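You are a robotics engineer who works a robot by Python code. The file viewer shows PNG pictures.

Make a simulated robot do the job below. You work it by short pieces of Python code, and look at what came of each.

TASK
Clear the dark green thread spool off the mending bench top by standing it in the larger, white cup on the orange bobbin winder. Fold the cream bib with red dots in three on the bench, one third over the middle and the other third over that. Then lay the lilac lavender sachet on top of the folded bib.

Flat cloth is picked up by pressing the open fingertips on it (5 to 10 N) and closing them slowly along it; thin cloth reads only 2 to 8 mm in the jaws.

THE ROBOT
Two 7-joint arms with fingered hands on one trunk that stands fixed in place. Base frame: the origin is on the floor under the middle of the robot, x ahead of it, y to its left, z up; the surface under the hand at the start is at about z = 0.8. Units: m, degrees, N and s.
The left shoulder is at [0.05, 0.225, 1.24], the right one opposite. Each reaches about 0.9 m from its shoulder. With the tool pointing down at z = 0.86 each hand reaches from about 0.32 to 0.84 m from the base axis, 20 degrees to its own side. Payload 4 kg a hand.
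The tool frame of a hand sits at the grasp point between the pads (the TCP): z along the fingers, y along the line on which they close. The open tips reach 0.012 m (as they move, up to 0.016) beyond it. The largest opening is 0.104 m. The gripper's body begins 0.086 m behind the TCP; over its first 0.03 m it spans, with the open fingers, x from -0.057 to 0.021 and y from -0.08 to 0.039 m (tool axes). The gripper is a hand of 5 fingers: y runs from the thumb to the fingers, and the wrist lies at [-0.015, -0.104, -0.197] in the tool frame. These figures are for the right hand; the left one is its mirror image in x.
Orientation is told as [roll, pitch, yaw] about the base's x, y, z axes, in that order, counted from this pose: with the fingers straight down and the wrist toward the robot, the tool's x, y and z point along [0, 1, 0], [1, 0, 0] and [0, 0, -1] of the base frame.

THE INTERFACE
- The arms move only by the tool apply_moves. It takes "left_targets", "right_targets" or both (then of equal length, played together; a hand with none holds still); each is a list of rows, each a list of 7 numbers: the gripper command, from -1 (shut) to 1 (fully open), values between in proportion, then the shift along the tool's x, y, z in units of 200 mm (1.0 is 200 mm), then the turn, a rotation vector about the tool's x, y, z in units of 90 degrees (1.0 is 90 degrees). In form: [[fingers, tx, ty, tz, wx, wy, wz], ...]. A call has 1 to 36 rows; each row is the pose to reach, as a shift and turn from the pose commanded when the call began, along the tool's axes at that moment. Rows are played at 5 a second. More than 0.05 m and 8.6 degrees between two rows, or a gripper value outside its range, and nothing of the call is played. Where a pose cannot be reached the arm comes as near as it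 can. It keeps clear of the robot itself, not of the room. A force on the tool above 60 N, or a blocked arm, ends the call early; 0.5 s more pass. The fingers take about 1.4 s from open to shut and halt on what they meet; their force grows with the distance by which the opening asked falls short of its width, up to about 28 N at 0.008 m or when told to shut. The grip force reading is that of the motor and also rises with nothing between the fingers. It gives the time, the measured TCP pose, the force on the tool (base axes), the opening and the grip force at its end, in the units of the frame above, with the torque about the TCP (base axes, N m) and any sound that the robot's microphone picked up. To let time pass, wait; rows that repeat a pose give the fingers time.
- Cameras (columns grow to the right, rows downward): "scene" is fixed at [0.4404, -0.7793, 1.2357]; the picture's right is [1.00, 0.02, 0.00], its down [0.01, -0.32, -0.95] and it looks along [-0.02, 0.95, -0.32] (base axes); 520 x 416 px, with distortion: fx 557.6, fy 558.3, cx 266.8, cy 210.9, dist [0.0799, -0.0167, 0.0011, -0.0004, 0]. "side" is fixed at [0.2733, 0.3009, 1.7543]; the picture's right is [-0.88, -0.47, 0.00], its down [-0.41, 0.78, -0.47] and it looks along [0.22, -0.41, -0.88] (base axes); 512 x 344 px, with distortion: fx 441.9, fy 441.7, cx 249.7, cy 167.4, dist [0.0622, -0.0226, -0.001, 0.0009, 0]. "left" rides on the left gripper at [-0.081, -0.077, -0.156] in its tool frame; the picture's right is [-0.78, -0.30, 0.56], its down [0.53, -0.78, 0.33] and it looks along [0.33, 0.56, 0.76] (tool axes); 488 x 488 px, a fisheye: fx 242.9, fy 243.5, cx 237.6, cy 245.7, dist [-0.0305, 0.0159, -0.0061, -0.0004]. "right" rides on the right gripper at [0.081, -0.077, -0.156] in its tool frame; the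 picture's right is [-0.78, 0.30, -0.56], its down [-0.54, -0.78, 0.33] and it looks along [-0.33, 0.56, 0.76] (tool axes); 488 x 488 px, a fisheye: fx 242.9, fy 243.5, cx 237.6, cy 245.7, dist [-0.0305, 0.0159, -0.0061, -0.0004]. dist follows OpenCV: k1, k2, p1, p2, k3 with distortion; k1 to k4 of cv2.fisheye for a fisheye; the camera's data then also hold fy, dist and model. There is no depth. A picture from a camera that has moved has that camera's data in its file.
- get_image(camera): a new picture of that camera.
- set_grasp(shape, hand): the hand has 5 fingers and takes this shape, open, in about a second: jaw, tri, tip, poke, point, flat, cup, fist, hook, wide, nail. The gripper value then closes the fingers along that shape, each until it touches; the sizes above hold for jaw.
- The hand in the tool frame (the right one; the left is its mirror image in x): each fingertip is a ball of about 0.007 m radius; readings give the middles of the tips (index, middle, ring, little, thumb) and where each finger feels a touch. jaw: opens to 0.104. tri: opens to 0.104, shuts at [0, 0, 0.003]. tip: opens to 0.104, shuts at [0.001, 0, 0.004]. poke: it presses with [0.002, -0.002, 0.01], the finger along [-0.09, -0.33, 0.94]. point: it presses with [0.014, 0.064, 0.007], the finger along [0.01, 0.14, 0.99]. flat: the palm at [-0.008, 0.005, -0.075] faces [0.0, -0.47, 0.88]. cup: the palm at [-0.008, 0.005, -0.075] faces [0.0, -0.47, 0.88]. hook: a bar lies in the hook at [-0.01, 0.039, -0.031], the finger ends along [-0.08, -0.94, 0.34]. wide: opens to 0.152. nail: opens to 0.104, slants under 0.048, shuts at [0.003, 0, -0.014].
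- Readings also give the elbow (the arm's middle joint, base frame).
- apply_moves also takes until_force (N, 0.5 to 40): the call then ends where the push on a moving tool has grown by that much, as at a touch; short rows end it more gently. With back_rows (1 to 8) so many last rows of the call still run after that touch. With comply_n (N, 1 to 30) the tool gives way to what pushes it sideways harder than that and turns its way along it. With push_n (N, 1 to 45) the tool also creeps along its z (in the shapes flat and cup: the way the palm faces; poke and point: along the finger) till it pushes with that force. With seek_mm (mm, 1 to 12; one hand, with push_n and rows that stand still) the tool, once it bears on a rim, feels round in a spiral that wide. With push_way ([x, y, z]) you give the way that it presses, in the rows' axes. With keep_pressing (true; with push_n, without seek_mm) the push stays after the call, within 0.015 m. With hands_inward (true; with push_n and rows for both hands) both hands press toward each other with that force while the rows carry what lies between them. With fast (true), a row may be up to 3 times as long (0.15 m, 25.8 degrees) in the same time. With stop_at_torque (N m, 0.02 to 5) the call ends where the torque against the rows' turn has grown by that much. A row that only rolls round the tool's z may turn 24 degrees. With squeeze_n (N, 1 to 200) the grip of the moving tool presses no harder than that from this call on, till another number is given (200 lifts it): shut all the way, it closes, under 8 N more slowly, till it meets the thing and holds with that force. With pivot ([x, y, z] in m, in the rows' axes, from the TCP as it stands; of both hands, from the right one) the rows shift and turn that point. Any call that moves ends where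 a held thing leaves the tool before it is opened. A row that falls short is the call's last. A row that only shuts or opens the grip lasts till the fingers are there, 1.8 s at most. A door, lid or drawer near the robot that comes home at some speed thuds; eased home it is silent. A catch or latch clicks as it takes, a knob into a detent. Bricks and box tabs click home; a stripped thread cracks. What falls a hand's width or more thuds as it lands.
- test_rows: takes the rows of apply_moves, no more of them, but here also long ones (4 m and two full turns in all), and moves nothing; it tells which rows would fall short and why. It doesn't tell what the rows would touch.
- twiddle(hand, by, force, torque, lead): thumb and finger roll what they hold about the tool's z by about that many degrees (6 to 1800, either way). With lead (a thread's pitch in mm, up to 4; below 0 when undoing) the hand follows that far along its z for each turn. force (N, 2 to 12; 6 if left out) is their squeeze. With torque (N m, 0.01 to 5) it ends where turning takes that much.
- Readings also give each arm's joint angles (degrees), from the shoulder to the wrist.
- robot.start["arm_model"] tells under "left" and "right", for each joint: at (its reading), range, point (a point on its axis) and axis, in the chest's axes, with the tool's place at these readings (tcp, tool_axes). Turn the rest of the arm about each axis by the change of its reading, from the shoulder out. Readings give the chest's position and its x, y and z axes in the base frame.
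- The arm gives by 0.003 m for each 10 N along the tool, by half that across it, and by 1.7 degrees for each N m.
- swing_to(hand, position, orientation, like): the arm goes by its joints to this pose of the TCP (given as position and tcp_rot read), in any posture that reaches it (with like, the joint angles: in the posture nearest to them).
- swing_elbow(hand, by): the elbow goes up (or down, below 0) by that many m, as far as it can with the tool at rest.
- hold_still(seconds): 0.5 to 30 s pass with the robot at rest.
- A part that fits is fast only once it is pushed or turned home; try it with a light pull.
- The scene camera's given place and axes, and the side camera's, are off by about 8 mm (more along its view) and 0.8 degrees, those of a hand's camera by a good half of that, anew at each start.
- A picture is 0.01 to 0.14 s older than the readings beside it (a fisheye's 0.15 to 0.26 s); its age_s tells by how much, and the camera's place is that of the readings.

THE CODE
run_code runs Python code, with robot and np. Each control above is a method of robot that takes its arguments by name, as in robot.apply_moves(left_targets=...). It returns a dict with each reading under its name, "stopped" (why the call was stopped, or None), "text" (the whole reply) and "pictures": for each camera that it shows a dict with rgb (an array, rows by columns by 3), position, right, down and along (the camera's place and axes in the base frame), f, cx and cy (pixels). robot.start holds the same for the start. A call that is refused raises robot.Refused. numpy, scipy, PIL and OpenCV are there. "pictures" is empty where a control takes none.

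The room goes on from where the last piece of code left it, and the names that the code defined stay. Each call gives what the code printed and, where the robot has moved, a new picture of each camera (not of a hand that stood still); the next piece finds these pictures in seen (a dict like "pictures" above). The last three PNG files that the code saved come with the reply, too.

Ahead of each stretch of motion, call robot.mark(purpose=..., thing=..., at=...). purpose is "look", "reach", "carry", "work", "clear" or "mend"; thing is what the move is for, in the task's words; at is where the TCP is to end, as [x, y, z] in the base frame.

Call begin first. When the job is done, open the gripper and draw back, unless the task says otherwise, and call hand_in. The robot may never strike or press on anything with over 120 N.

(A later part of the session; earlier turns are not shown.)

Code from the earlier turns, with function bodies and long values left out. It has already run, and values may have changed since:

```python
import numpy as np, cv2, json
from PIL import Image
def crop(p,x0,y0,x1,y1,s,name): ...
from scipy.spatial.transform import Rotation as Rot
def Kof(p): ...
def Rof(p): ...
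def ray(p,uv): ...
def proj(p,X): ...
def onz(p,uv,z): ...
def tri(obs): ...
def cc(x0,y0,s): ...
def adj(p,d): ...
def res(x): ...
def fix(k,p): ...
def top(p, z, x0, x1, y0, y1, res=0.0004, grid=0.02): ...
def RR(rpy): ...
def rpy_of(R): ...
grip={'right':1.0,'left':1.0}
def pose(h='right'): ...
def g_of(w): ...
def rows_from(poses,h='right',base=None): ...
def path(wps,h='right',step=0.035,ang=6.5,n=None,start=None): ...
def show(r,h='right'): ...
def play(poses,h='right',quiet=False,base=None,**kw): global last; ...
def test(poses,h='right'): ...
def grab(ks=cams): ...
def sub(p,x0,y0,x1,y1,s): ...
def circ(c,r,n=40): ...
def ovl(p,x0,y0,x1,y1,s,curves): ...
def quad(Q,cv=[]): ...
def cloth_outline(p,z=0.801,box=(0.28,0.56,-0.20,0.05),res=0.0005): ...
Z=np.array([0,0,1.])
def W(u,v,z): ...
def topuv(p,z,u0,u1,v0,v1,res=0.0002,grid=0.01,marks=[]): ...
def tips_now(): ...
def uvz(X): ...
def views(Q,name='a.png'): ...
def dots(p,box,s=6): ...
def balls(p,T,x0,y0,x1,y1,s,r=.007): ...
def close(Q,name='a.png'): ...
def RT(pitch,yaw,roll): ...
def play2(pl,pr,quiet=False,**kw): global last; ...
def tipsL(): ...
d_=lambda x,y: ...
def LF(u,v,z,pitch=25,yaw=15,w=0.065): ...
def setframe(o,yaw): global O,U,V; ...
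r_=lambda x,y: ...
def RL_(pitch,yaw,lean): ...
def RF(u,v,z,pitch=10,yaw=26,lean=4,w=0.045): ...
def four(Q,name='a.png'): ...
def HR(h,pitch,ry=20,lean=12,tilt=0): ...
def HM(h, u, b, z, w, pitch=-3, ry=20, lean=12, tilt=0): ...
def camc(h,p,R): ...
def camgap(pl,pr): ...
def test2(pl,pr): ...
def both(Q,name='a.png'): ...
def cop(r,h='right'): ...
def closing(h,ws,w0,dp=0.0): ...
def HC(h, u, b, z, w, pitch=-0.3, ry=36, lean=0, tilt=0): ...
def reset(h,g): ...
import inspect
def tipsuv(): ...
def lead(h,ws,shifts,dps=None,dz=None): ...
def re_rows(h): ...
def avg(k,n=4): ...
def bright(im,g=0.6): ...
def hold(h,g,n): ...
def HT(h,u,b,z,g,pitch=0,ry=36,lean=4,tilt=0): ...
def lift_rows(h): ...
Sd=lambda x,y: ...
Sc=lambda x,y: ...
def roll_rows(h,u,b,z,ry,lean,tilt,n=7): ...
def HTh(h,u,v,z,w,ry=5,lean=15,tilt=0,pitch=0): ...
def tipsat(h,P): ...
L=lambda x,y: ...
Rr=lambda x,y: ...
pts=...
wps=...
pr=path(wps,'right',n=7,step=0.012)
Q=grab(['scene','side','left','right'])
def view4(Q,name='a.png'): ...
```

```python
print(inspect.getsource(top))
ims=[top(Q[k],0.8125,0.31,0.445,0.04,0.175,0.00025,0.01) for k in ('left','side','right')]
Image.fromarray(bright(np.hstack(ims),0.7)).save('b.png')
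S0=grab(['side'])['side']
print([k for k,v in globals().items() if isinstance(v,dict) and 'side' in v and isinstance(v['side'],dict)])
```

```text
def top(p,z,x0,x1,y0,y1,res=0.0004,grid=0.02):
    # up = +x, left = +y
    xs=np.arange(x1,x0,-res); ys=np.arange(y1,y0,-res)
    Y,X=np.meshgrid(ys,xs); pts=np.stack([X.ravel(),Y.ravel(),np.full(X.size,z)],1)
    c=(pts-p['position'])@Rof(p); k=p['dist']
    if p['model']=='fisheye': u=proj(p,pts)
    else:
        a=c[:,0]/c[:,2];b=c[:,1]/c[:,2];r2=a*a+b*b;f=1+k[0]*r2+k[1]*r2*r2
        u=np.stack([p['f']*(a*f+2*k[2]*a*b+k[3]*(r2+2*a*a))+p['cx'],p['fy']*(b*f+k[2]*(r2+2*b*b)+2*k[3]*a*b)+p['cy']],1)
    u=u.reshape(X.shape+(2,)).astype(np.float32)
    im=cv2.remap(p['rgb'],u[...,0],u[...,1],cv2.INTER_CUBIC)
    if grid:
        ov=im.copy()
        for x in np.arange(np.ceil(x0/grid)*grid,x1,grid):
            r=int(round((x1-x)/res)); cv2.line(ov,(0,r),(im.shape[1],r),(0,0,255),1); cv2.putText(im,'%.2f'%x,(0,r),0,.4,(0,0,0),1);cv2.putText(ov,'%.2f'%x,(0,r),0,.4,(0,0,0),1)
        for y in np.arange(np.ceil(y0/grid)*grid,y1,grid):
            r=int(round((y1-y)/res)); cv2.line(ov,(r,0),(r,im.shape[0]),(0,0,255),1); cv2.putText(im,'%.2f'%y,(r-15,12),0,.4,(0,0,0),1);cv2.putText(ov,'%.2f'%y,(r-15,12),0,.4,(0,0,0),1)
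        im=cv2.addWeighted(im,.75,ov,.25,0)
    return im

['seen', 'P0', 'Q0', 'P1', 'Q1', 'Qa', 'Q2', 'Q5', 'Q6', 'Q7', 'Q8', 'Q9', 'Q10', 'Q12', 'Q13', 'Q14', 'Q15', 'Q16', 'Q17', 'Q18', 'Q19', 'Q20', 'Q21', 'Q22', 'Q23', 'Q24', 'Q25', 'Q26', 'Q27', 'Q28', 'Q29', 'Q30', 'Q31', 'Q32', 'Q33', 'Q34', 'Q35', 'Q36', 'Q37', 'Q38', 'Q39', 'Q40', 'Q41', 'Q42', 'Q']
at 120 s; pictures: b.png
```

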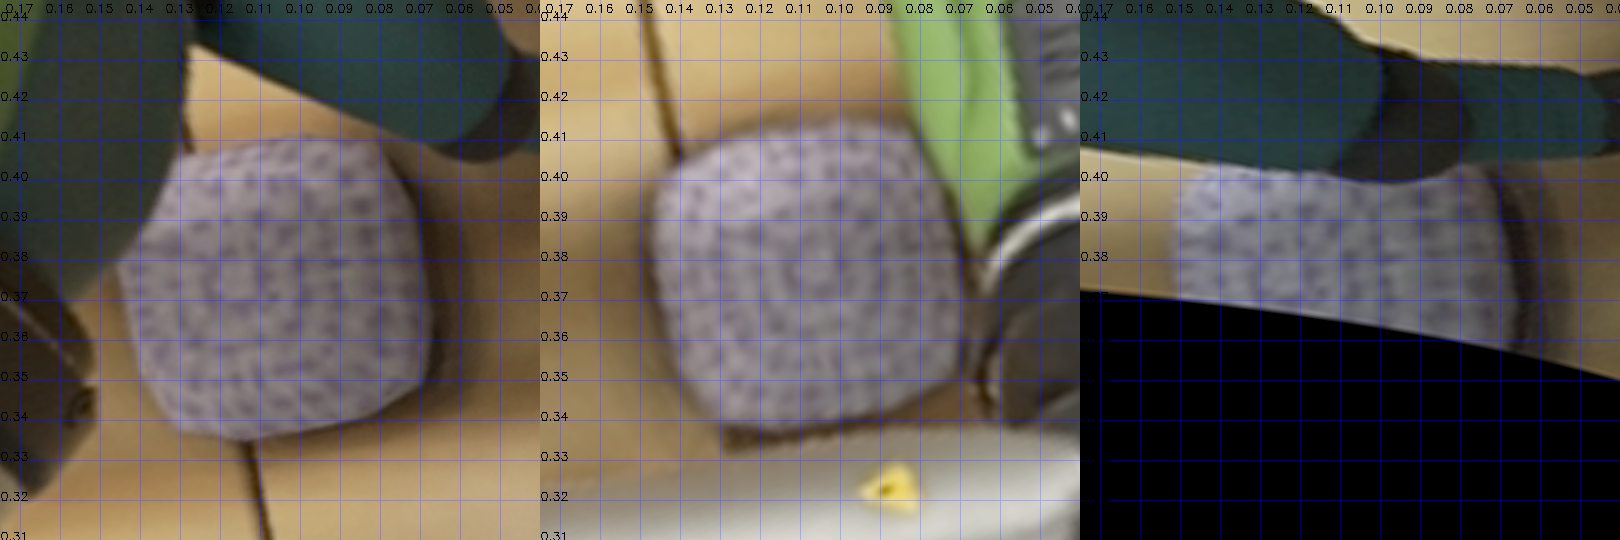

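```python
pl=[HTh('left',u,v,z,0.07,ry=5,lean=l,tilt=-13) for u,v,z,l in [(0.0865,0.055,0.8145,21),(0.086,0.055,0.8120,20),(0.086,0.055,0.8118,20)]]
pr=[HTh('right',u,v,z,0.07,ry=5,lean=14,tilt=-12) for u,v,z in [(0.078,-0.076,0.8145),(0.079,-0.076,0.8122),(0.079,-0.076,0.812)]]
robot.mark(purpose='work',thing='cream bib with red dots (press the fold)',at=[float(x) for x in np.round(pr[-1][0],4)])
r=play2(pl,pr); tipsuv()
Qp=grab(['scene','side','left','right']); view4(Qp,'p.png')
SC=np.array([0.376,0.107,0]); Rs=RR([0,0,10]); G=SC-0.004*Rs[:,0]+Z*0.8145
p,R=pose('left')
Rm=R@Rot.from_rotvec(Rot.from_matrix(R.T@Rs).as_rotvec()*0.15).as_matrix()
Rm2=R@Rot.from_rotvec(Rot.from_matrix(R.T@Rs).as_rotvec()*0.6).as_matrix()
wps=[(p+Z*0.02+np.array([-0.003,0.003,0]),Rm,g_of(0.072)),(np.array([0.418,0.066,0.862]),Rm2,g_of(0.095)),(G+np.array([0.003,-0.003,0.034]),Rs,1),(G,Rs,1)]
pg=path(wps,'left',step=0.025,ang=6)
for P in pg: print(P[0].round(3),round(P[2],2),tipsat('left',P)[4],tipsat('left',P)[2])
test(pg,'left'); print(camgap(pg,[(*pose('right'),-1)]*len(pg)))
```

```text
t 120.9 stopped None
  position [0.4589, 0.0254, 0.8227]
  tcp_rot [-19.2, -13.0, 16.0]
  contact_force [-0.4, -0.2, 0.1]
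  moment [0.0, -0.01, 0.03]
  gripper_width 0.0694
  grip_force 0.1
  fingertips [[-0.006, 0.0426, 0.0043], [0.0104, 0.0418, 0.004], [0.0274, 0.0413, -0.0001], [0.0423, 0.0441, -0.0134], [-0.0004, -0.0431, 0.003]]
  joint angles [37.0, 30.7, -82.7, 115.3, -12.1, -80.8, 106.6]
  elbow [0.2367, 0.3848, 0.9932]
t 120.9 stopped None
  position [0.4966, -0.0945, 0.823]
  tcp_rot [12.8, -11.9, 26.0]
  contact_force [0.4, 0.8, 0.2]
  moment [-0.01, 0.02, 0.0]
  gripper_width 0.0708
  grip_force 0.1
  fingertips [[0.006, 0.0422, 0.0045], [-0.0104, 0.042, 0.0037], [-0.0277, 0.0428, 0.0], [-0.0413, 0.0425, -0.0136], [0.0004, -0.0431, 0.0028]]
  joint angles [51.1, 50.0, -86.8, 108.7, 19.8, -30.9, 65.1]
  elbow [0.2388, -0.4808, 1.0917]
L [[0.1677, 0.0428, 0.8302], [0.1694, 0.0583, 0.8251], [0.1708, 0.0756, 0.8233], [0.1734, 0.0939, 0.8314], [0.0851, 0.0557, 0.8104]]
R [[0.16, -0.0615, 0.8287], [0.1618, -0.0776, 0.8259], [0.1642, -0.0951, 0.8258], [0.1632, -0.1115, 0.8358], [0.0773, -0.0747, 0.8115]]
[0.458 0.026 0.83 ] 0.35 [0.085, 0.057, 0.818] [0.172, 0.076, 0.831]
[0.455 0.029 0.844] 0.4 [0.082, 0.062, 0.833] [0.171, 0.08, 0.845]
[0.445 0.04  0.854] 0.54 [0.072, 0.077, 0.844] [0.169, 0.093, 0.855]
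[0.429 0.055 0.86 ] 0.73 [0.058, 0.099, 0.851] [0.165, 0.112, 0.862]
[0.414 0.07  0.862] 0.85 [0.046, 0.119, 0.854] [0.16, 0.129, 0.863]
[0.397 0.085 0.859] 0.94 [0.033, 0.141, 0.853] [0.152, 0.148, 0.859]
[0.383 0.097 0.852] 0.99 [0.023, 0.159, 0.849] [0.144, 0.164, 0.852]
[0.378 0.102 0.841] 1.0 [0.02, 0.165, 0.838] [0.142, 0.17, 0.841]
[0.377 0.103 0.823] 1.0 [0.019, 0.166, 0.82] [0.141, 0.171, 0.823]
[0.377 0.103 0.814] 1.0 [0.019, 0.167, 0.812] [0.141, 0.172, 0.814]
every row is in reach
left fingertips at the last pose, as now bent (base frame): [[0.419, 0.104, 0.812], [0.416, 0.121, 0.812], [0.413, 0.138, 0.817], [0.413, 0.152, 0.83], [0.334, 0.096, 0.814]]
[0.073 0.075 0.084 0.098 0.108 0.116 0.123 0.125 0.124 0.124]
at 121 s; pictures: scene, right, left, side, p.png
```

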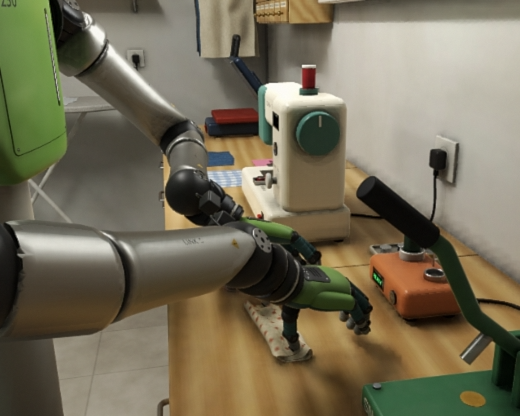

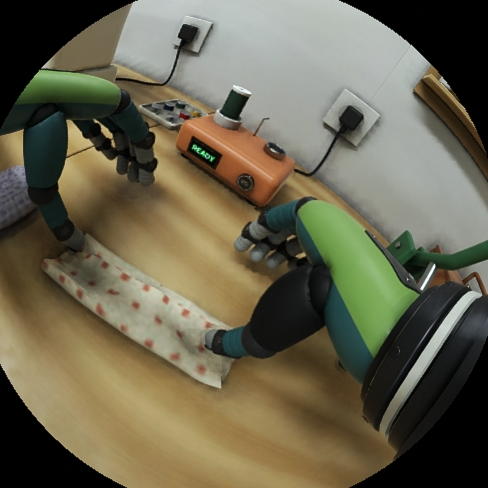

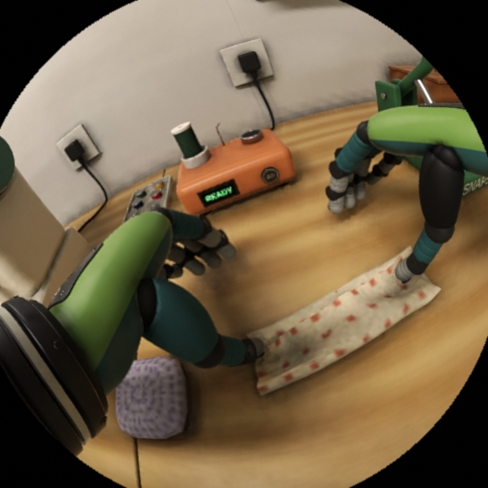

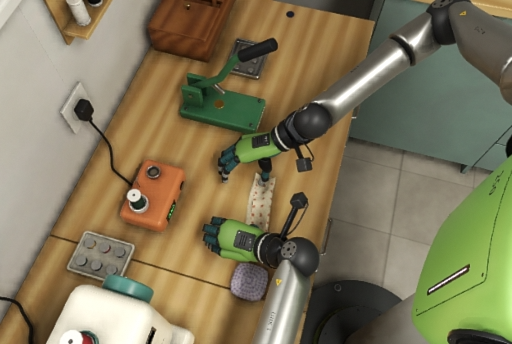

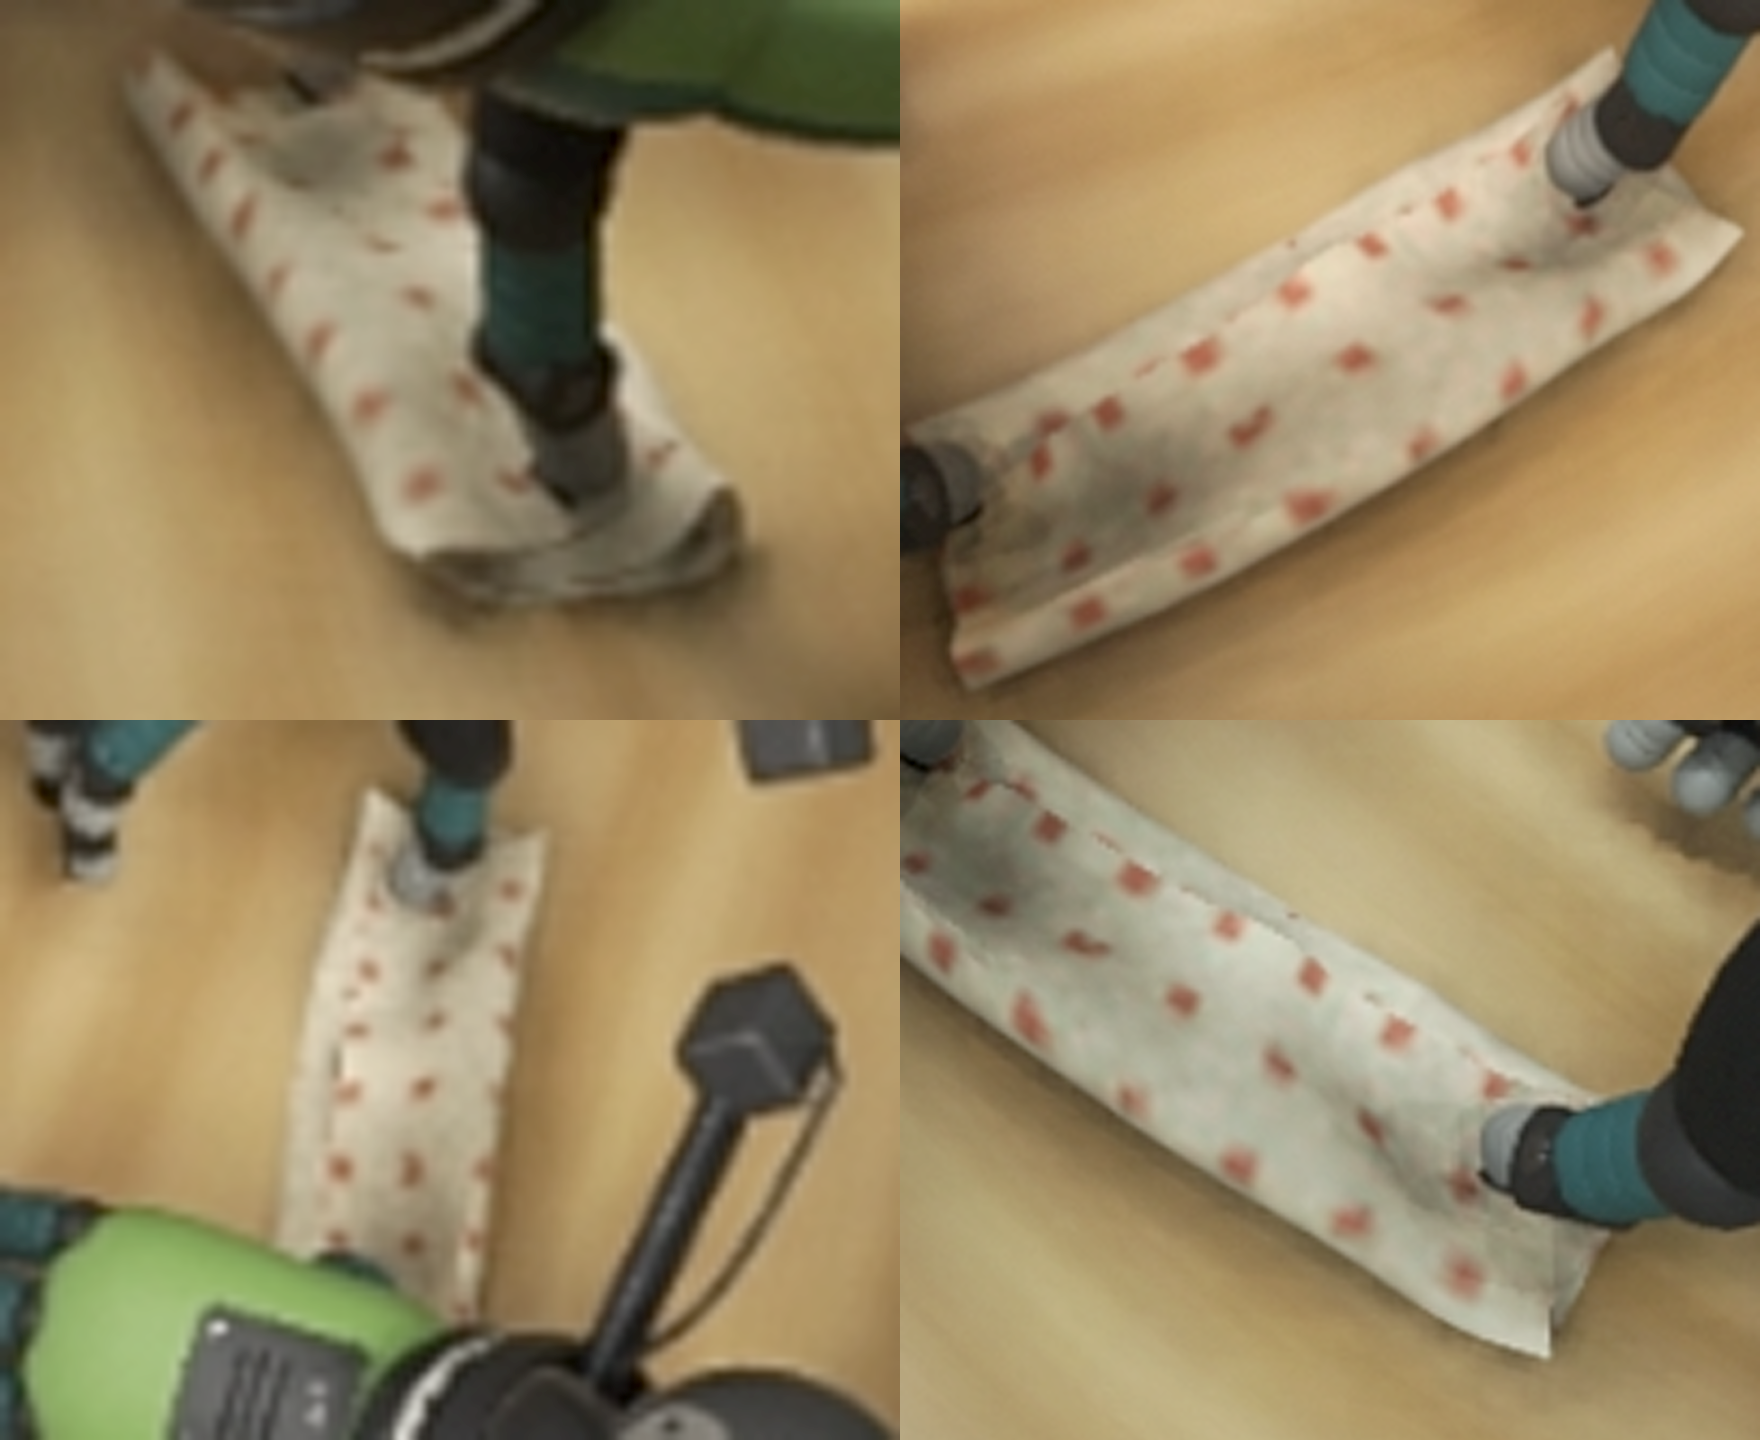

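```python
wps=[(p+Z*0.02+np.array([-0.003,0.003,0]),Rm,g_of(0.072)),(np.array([0.418,0.066,0.858]),Rm2,g_of(0.095)),(G+np.array([0.003,-0.003,0.032]),Rs,1),(G,Rs,1)]
pg=path(wps,'left',step=0.025,ang=6,n=12)
robot.mark(purpose='reach',thing='lilac lavender sachet',at=[float(x) for x in np.round(G,4)])
r=play(pg,'left'); tipsuv(); print(r.get('left_touch'))
Q=grab(['scene','side','left','right'])
Image.fromarray(bright(np.vstack([np.hstack([sub(Q['scene'],200,255,330,375,7),sub(Q['left'],170,190,450,400,4)]),np.hstack([sub(Q['side'],200,165,330,305,6),sub(Q['right'],0,170,280,380,4),np.zeros((840,130,3),np.uint8)])]),0.75)).save('a.png')
```

```text
t 123.8 stopped None
  position [0.3775, 0.1035, 0.8159]
  tcp_rot [0.4, 0.2, 10.0]
  contact_force [0.6, -1.1, -0.3]
  moment [-0.02, 0.01, -0.03]
  gripper_width 0.0978
  grip_force 0.0
  fingertips [[-0.0059, 0.0542, 0.004], [0.0114, 0.0592, 0.0046], [0.0282, 0.0592, -0.0004], [0.0421, 0.0543, -0.0176], [-0.0002, -0.0599, 0.0011]]
  joint angles [38.2, 38.5, -83.3, 126.7, 5.5, -94.7, 92.3]
  elbow [0.2283, 0.427, 1.0145]
L [[0.1305, 0.1394, 0.8117], [0.1387, 0.1555, 0.8112], [0.1419, 0.1719, 0.8163], [0.1397, 0.1864, 0.8336], [0.0195, 0.1667, 0.815]]
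R [[0.1599, -0.0616, 0.8285], [0.1617, -0.0776, 0.8257], [0.1641, -0.0952, 0.8256], [0.1631, -0.1116, 0.8356], [0.0759, -0.0756, 0.8111]]
None
at 124 s; pictures: scene, left, side
```

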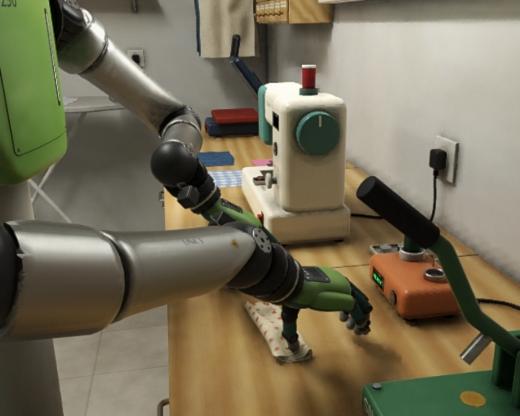

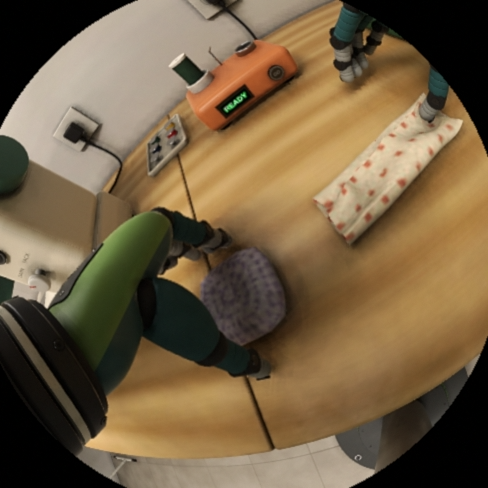

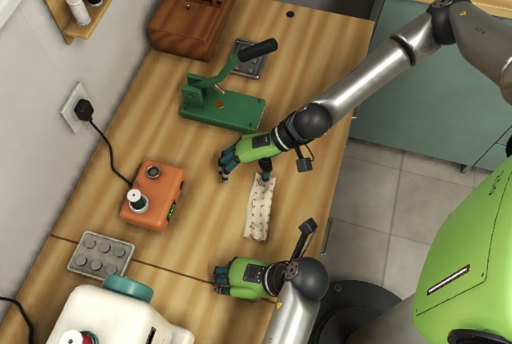

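```python
Q={k:avg(k,3) for k in ('scene','side','left','right')}
Image.fromarray(bright(np.vstack([np.hstack([sub(Q['scene'],230,285,330,375,8),sub(Q['left'],295,80,475,260,4)]),np.hstack([sub(Q['side'],215,165,305,246,8),sub(Q['right'],20,220,220,382,4)])]),0.8)).save('a.png')
Image.fromarray(np.hstack([topuv(Q['left'],0.811,0.01,0.13,-0.11,0.10,0.00025),topuv(Q['side'],0.811,0.01,0.13,-0.11,0.10,0.00025)])).save('c.png')
im=top(Q['left'],0.8125,0.30,0.455,0.04,0.175,0.00025,0.01)
for X in tipsL():
    X=X.ravel(); cv2.circle(im,(int((0.175-X[1])/.00025),int((0.455-X[0])/.00025)),28,(0,200,0),1)
Image.fromarray(bright(im,0.7)).save('b.png')
```

```text
at 126 s; pictures: a.png, c.png, b.png
```

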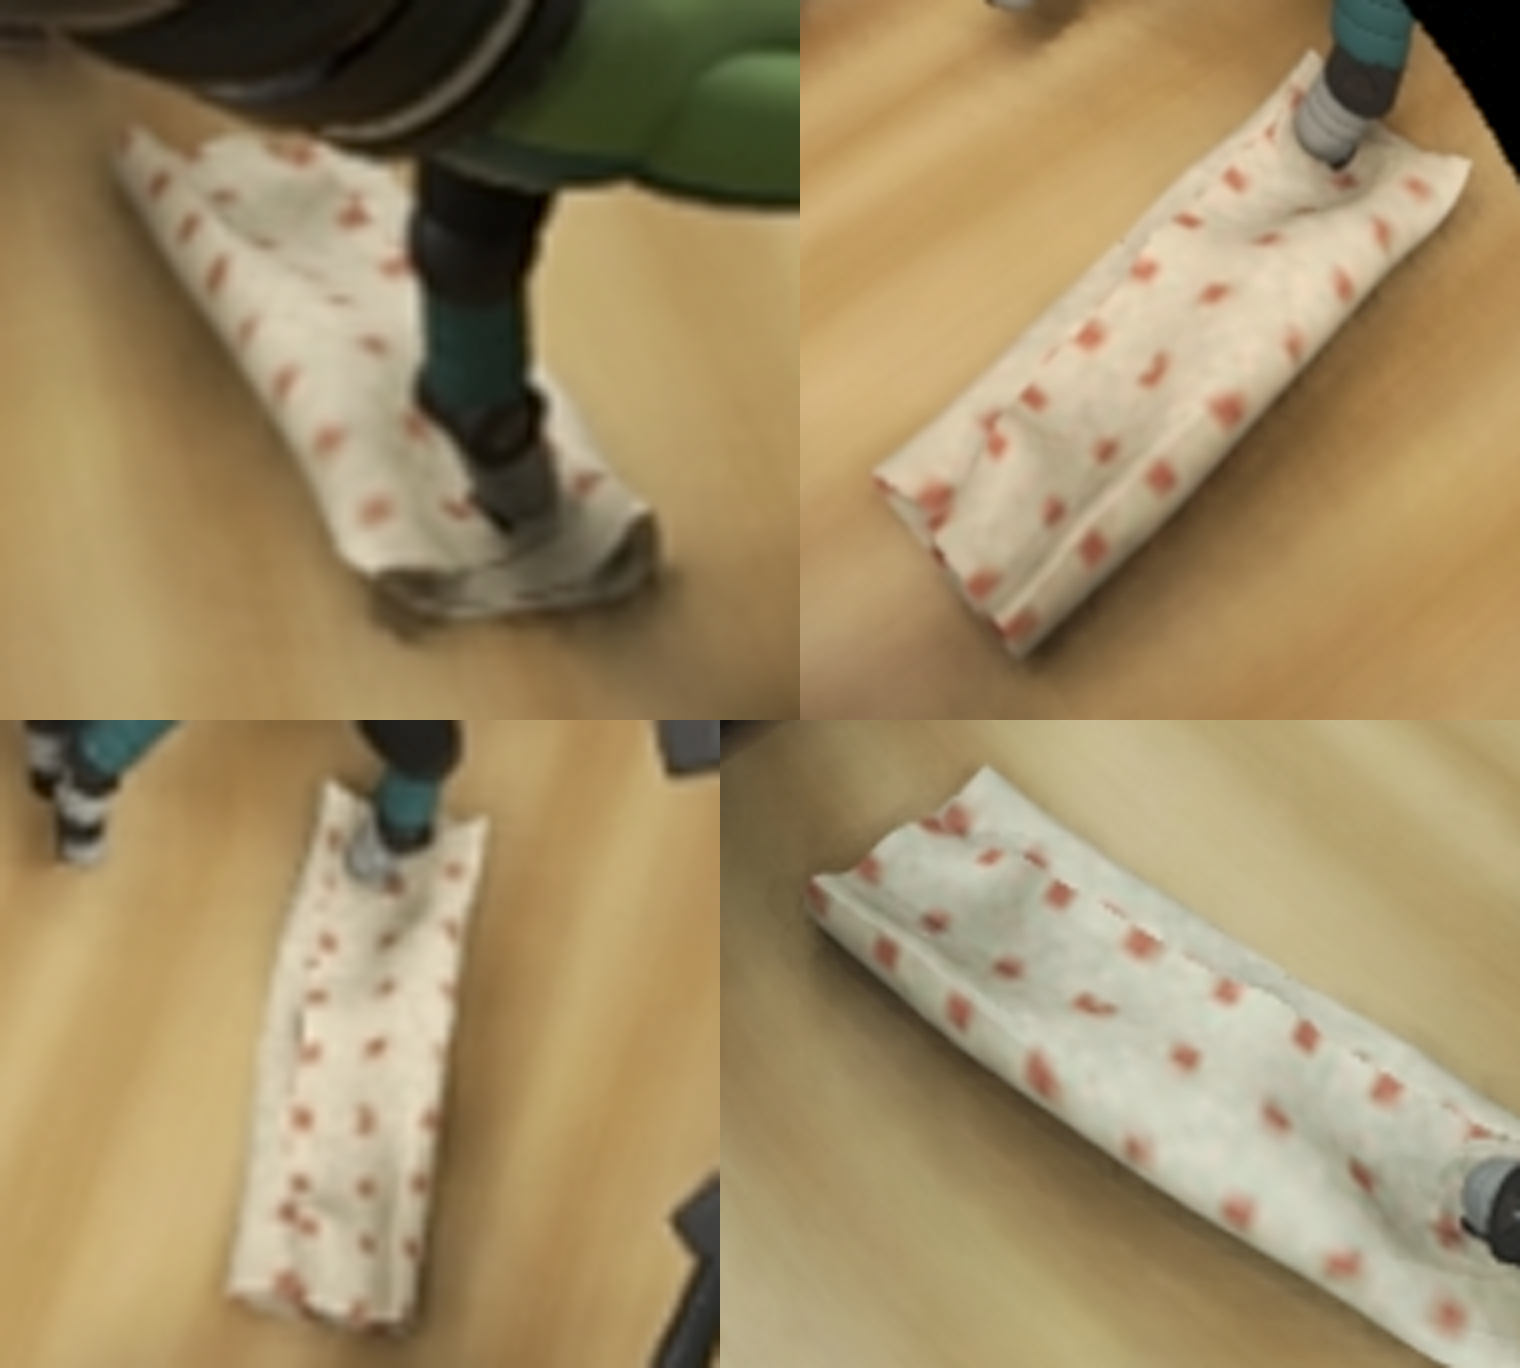

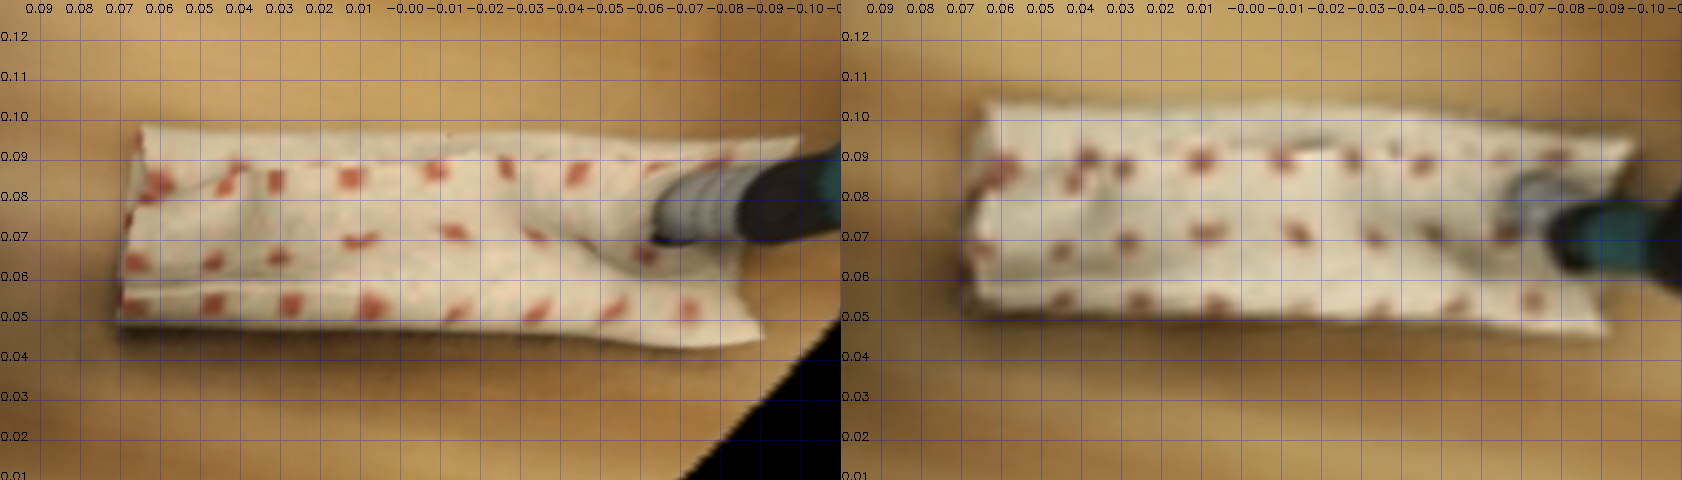

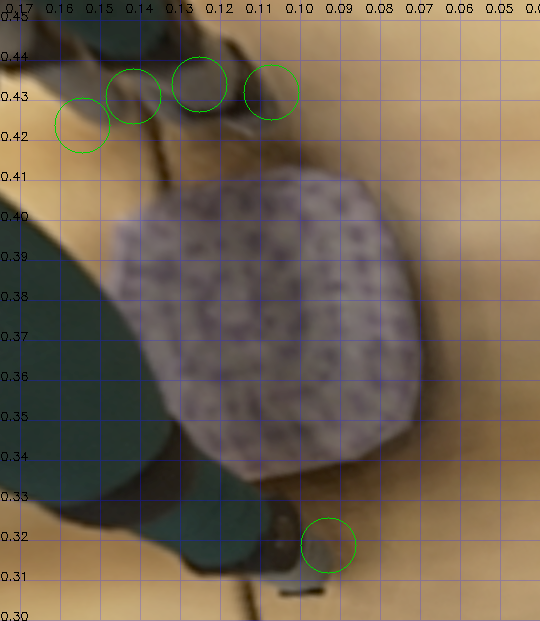

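```python
print({k:robot.start[k] for k in ('right_position','right_tcp_rot','right_elbow','left_position','left_tcp_rot','left_elbow')})
p,R=pose('left'); pg0=p+np.array([-0.001,0,-0.002])
robot.mark(purpose='reach',thing='lilac lavender sachet',at=[float(x) for x in np.round(pg0,4)])
r=play([(pg0,R,g_of(0.085)),(pg0,R,g_of(0.06))],'left',squeeze_n=8); tipsuv(); print(r.get('left_touch'))
Q=grab(['left']); Image.fromarray(bright(sub(Q['left'],170,200,330,400,5),0.7)).save('a.png')
```

```text
{'right_position': [0.6386, -0.1854, 1.1419], 'right_tcp_rot': [0.1, 0.0, -23.0], 'right_elbow': [0.3527, -0.4009, 1.2119], 'left_position': [0.5716, 0.2899, 1.1422], 'left_tcp_rot': [-0.1, 0.0, -23.2], 'left_elbow': [0.2574, 0.4924, 1.1468]}
t 127.7 stopped None
  position [0.3747, 0.1037, 0.8144]
  tcp_rot [0.4, 0.2, 10.0]
  contact_force [0.6, 0.5, -0.5]
  moment [-0.01, -0.04, -0.02]
  gripper_width 0.0688
  grip_force 8.2
  fingertips [[-0.0061, 0.0428, 0.005], [0.0116, 0.0438, 0.0039], [0.0278, 0.0388, -0.0002], [0.0426, 0.0411, -0.013], [0.0001, -0.0382, 0.0026]]
  joint angles [37.9, 38.5, -83.4, 126.6, 5.1, -94.7, 92.5]
  elbow [0.228, 0.429, 1.0165]
  left_touch [[-0.0059, 0.039, 0.0054], [0.0105, 0.0368, 0.0053], None, None, [-0.0004, -0.0322, 0.0051]]
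L [[0.1167, 0.1426, 0.8092], [0.121, 0.1598, 0.8104], [0.1192, 0.1766, 0.8147], [0.1243, 0.1906, 0.8276], [0.0383, 0.164, 0.8119]]
R [[0.1599, -0.0616, 0.8286], [0.1617, -0.0776, 0.8258], [0.1641, -0.0952, 0.8257], [0.1631, -0.1116, 0.8357], [0.0768, -0.0746, 0.811]]
[[-0.0059, 0.039, 0.0054], [0.0105, 0.0368, 0.0053], None, None, [-0.0004, -0.0322, 0.0051]]
at 128 s; pictures: scene, left, side, a.png
```

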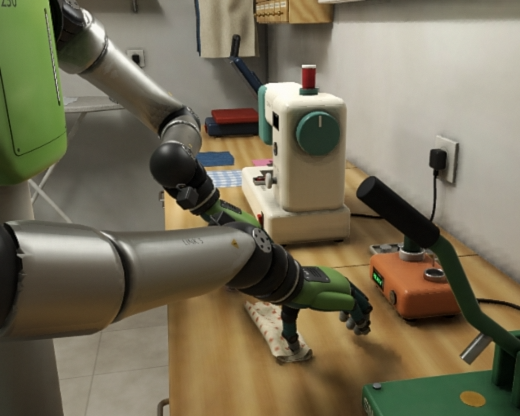

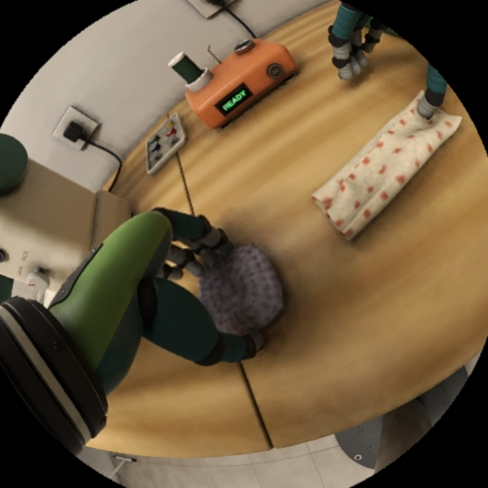

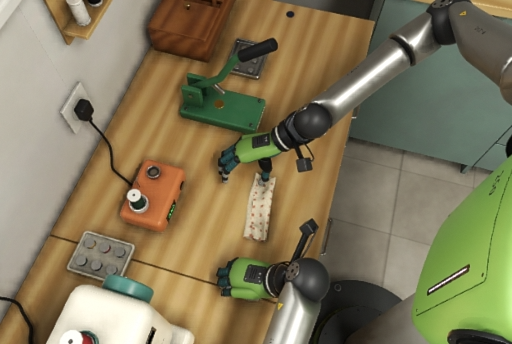

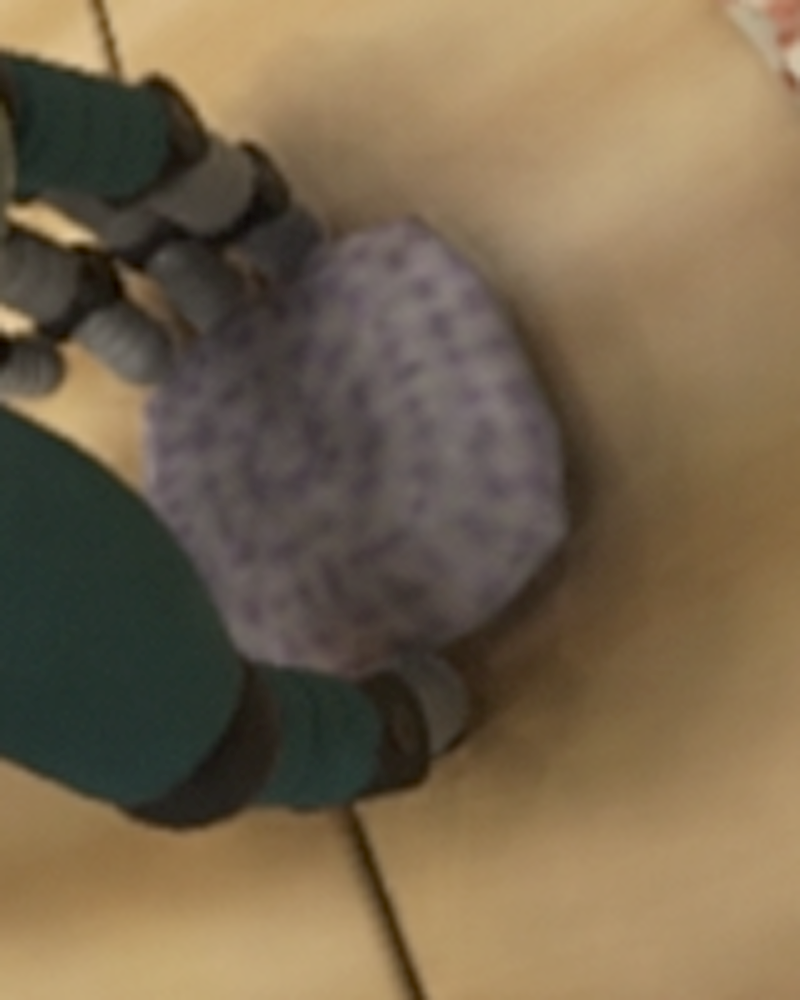

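```python
p,R=pose('left'); Rt=RR([0.4,0.2,19]); Cb=W(0.075,-0.011,0); T=Cb-Rt@np.array([0.003,0.003,0]); T[2]=0.838
gL=g_of(0.06)
Rm=R@Rot.from_rotvec(Rot.from_matrix(R.T@Rt).as_rotvec()*0.45).as_matrix()
pl=path([(p+np.array([0.001,-0.002,0.022]),R,gL),(np.r_[(p[:2]*0.55+T[:2]*0.45),0.856],Rm,gL),(T+np.array([-0.004,0.012,0.010]),Rt,gL),(T,Rt,gL)],'left',step=0.03,n=14)
q,Rq=pose('right'); gR=grip['right']
pr=path([(q+np.array([-0.002,-0.006,0.028]),Rq,gR),(np.array([0.44,-0.21,0.895]),[7,-7,20],gR),(np.array([0.39,-0.30,0.905]),[0,0,12],gR)],'right',step=0.045,n=11)
pr=pr+[pr[-1]]*3
test2(pl,pr); print(camgap(pl,pr))
for a,b in zip(pl,pr):
    c=camc('left',*a[:2]); pts=[b[0]+b[1]@np.array(x) for x in [(0.02,0.06,-0.07),(0.02,0,-0.09),(0.02,-0.06,-0.09),(-0.015,-0.104,-0.197),(0.04,-0.08,-0.17)]]
    print(a[0].round(3),b[0].round(3),round(min(np.linalg.norm(c-x) for x in pts),3))
```

```text
every row is in reach
left fingertips at the last pose, as now bent (base frame): [[0.475, -0.049, 0.833], [0.47, -0.033, 0.834], [0.461, -0.019, 0.839], [0.458, -0.004, 0.852], [0.397, -0.07, 0.836]]
right fingertips at the last pose, as now bent (base frame): [[0.431, -0.286, 0.902], [0.435, -0.303, 0.901], [0.44, -0.319, 0.905], [0.443, -0.333, 0.918], [0.35, -0.31, 0.903]]
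[0.125 0.129 0.134 0.134 0.131 0.129 0.129 0.132 0.136 0.138 0.135 0.131
 0.131 0.132]
[0.375 0.104 0.819] [ 0.496 -0.096  0.833] 0.171
[0.375 0.103 0.832] [ 0.494 -0.102  0.853] 0.174
[0.377 0.099 0.841] [ 0.487 -0.117  0.867] 0.178
[0.381 0.087 0.847] [ 0.475 -0.141  0.878] 0.177
[0.387 0.069 0.852] [ 0.461 -0.17   0.887] 0.173
[0.394 0.05  0.855] [ 0.446 -0.198  0.893] 0.168
[0.4   0.032 0.856] [ 0.433 -0.223  0.897] 0.166
[0.406 0.016 0.856] [ 0.42  -0.247  0.901] 0.162
[ 0.412 -0.     0.855] [ 0.406 -0.272  0.904] 0.158
[ 0.418 -0.016  0.853] [ 0.395 -0.292  0.905] 0.153
[ 0.423 -0.032  0.851] [ 0.39  -0.3    0.905] 0.141
[ 0.428 -0.045  0.848] [ 0.39  -0.3    0.905] 0.127
[ 0.431 -0.054  0.841] [ 0.39  -0.3    0.905] 0.117
[ 0.432 -0.057  0.838] [ 0.39  -0.3    0.905] 0.114
at 128 s; pictures: scene, side
```

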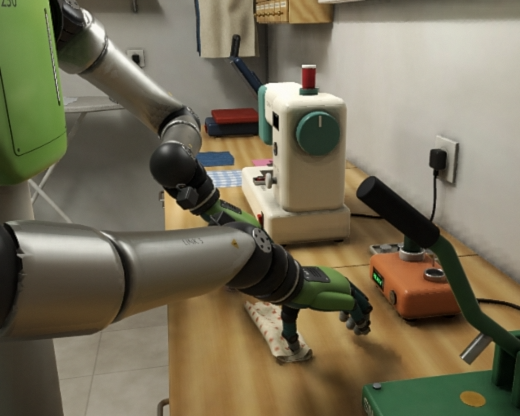

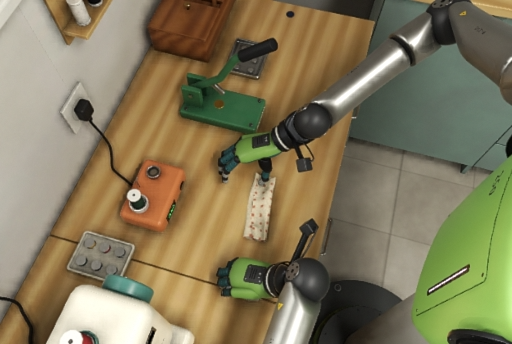

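```python
pr=path([(q+np.array([-0.002,-0.006,0.028]),Rq,gR),(np.array([0.42,-0.21,0.895]),[7,-7,18],gR),(np.array([0.34,-0.31,0.91]),[0,0,5],gR)],'right',step=0.045,n=12)
pr=pr+[pr[-1]]*2
txt=robot.test_rows(left_targets=rows_from(pl,'left'),right_targets=rows_from(pr))['text']; print(txt); print(camgap(pl,pr))
print([round(min(np.linalg.norm(camc('left',*a[:2])-(b[0]+b[1]@np.array(x))) for x in [(0.02,0.06,-0.07),(0.02,0,-0.09),(0.02,-0.06,-0.09),(-0.015,-0.104,-0.197),(0.04,-0.08,-0.17)]),3) for a,b in zip(pl,pr)])
if txt.startswith('every row is in reach'):
    robot.mark(purpose='carry',thing='lilac lavender sachet',at=[float(x) for x in np.round(T-Z*0.016,4)])
    r=play2(pl,pr); print(r.get('left_touch'))
    Q=grab(['scene','side','left','right'])
    Image.fromarray(bright(np.vstack([np.hstack([sub(Q['scene'],220,280,330,375,8),sub(Q['left'],170,190,360,380,4)]),np.hstack([sub(Q['side'],205,160,315,255,8),sub(Q['right'],60,100,250,290,4)])]),0.8)).save('a.png')
```

```text
every row is in reach
left fingertips at the last pose, as now bent (base frame): [[0.475, -0.049, 0.833], [0.47, -0.033, 0.834], [0.461, -0.019, 0.839], [0.458, -0.004, 0.852], [0.397, -0.07, 0.836]]
right fingertips at the last pose, as now bent (base frame): [[0.383, -0.301, 0.907], [0.384, -0.318, 0.907], [0.387, -0.335, 0.911], [0.388, -0.349, 0.924], [0.299, -0.315, 0.908]]
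[0.125 0.129 0.132 0.13  0.125 0.124 0.127 0.134 0.142 0.152 0.16  0.162
 0.164 0.164]
[np.float64(0.171), np.float64(0.174), np.float64(0.177), np.float64(0.173), np.float64(0.166), np.float64(0.162), np.float64(0.156), np.float64(0.149), np.float64(0.146), np.float64(0.146), np.float64(0.145), np.float64(0.136), np.float64(0.125), np.float64(0.122)]
t 131.2 stopped None
  position [0.4324, -0.0576, 0.8391]
  tcp_rot [0.4, 0.4, 18.9]
  contact_force [-0.4, -0.2, 0.6]
  moment [0.03, -0.01, 0.01]
  gripper_width 0.0603
  grip_force 2.9
  fingertips [[-0.0063, 0.04, 0.004], [0.0113, 0.0385, 0.0041], [0.0281, 0.0351, -0.0003], [0.0424, 0.0356, -0.012], [-0.0003, -0.0362, 0.0026]]
  joint angles [44.0, 6.9, -80.1, 101.9, 8.1, -107.7, 95.8]
  elbow [0.2947, 0.249, 0.9918]
  left_touch [[-0.0057, 0.035, 0.0022], [0.0106, 0.0348, 0.0031], [0.0256, 0.0306, 0.0018], None, [0.0002, -0.0306, 0.0044]]
t 131.2 stopped None
  position [0.3429, -0.3117, 0.9119]
  tcp_rot [0.2, 0.0, 5.0]
  contact_force [-0.6, -0.3, 0.0]
  moment [0.02, -0.02, -0.04]
  gripper_width 0.0723
  grip_force 0.0
  fingertips [[0.006, 0.0422, 0.0045], [-0.0104, 0.042, 0.0037], [-0.0277, 0.0428, 0.0], [-0.0413, 0.0425, -0.0136], [0.0005, -0.0435, 0.0032]]
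  joint angles [52.6, 92.9, -87.3, 142.6, 24.5, -49.1, 70.7]
  elbow [0.051, -0.5717, 1.2383]
  left_touch [[-0.0057, 0.035, 0.0022], [0.0106, 0.0348, 0.0031], [0.0256, 0.0306, 0.0018], None, [0.0002, -0.0306, 0.0044]]
[[-0.0057, 0.035, 0.0022], [0.0106, 0.0348, 0.0031], [0.0256, 0.0306, 0.0018], None, [0.0002, -0.0306, 0.0044]]
at 131 s; pictures: scene, right, left, side, a.png
```

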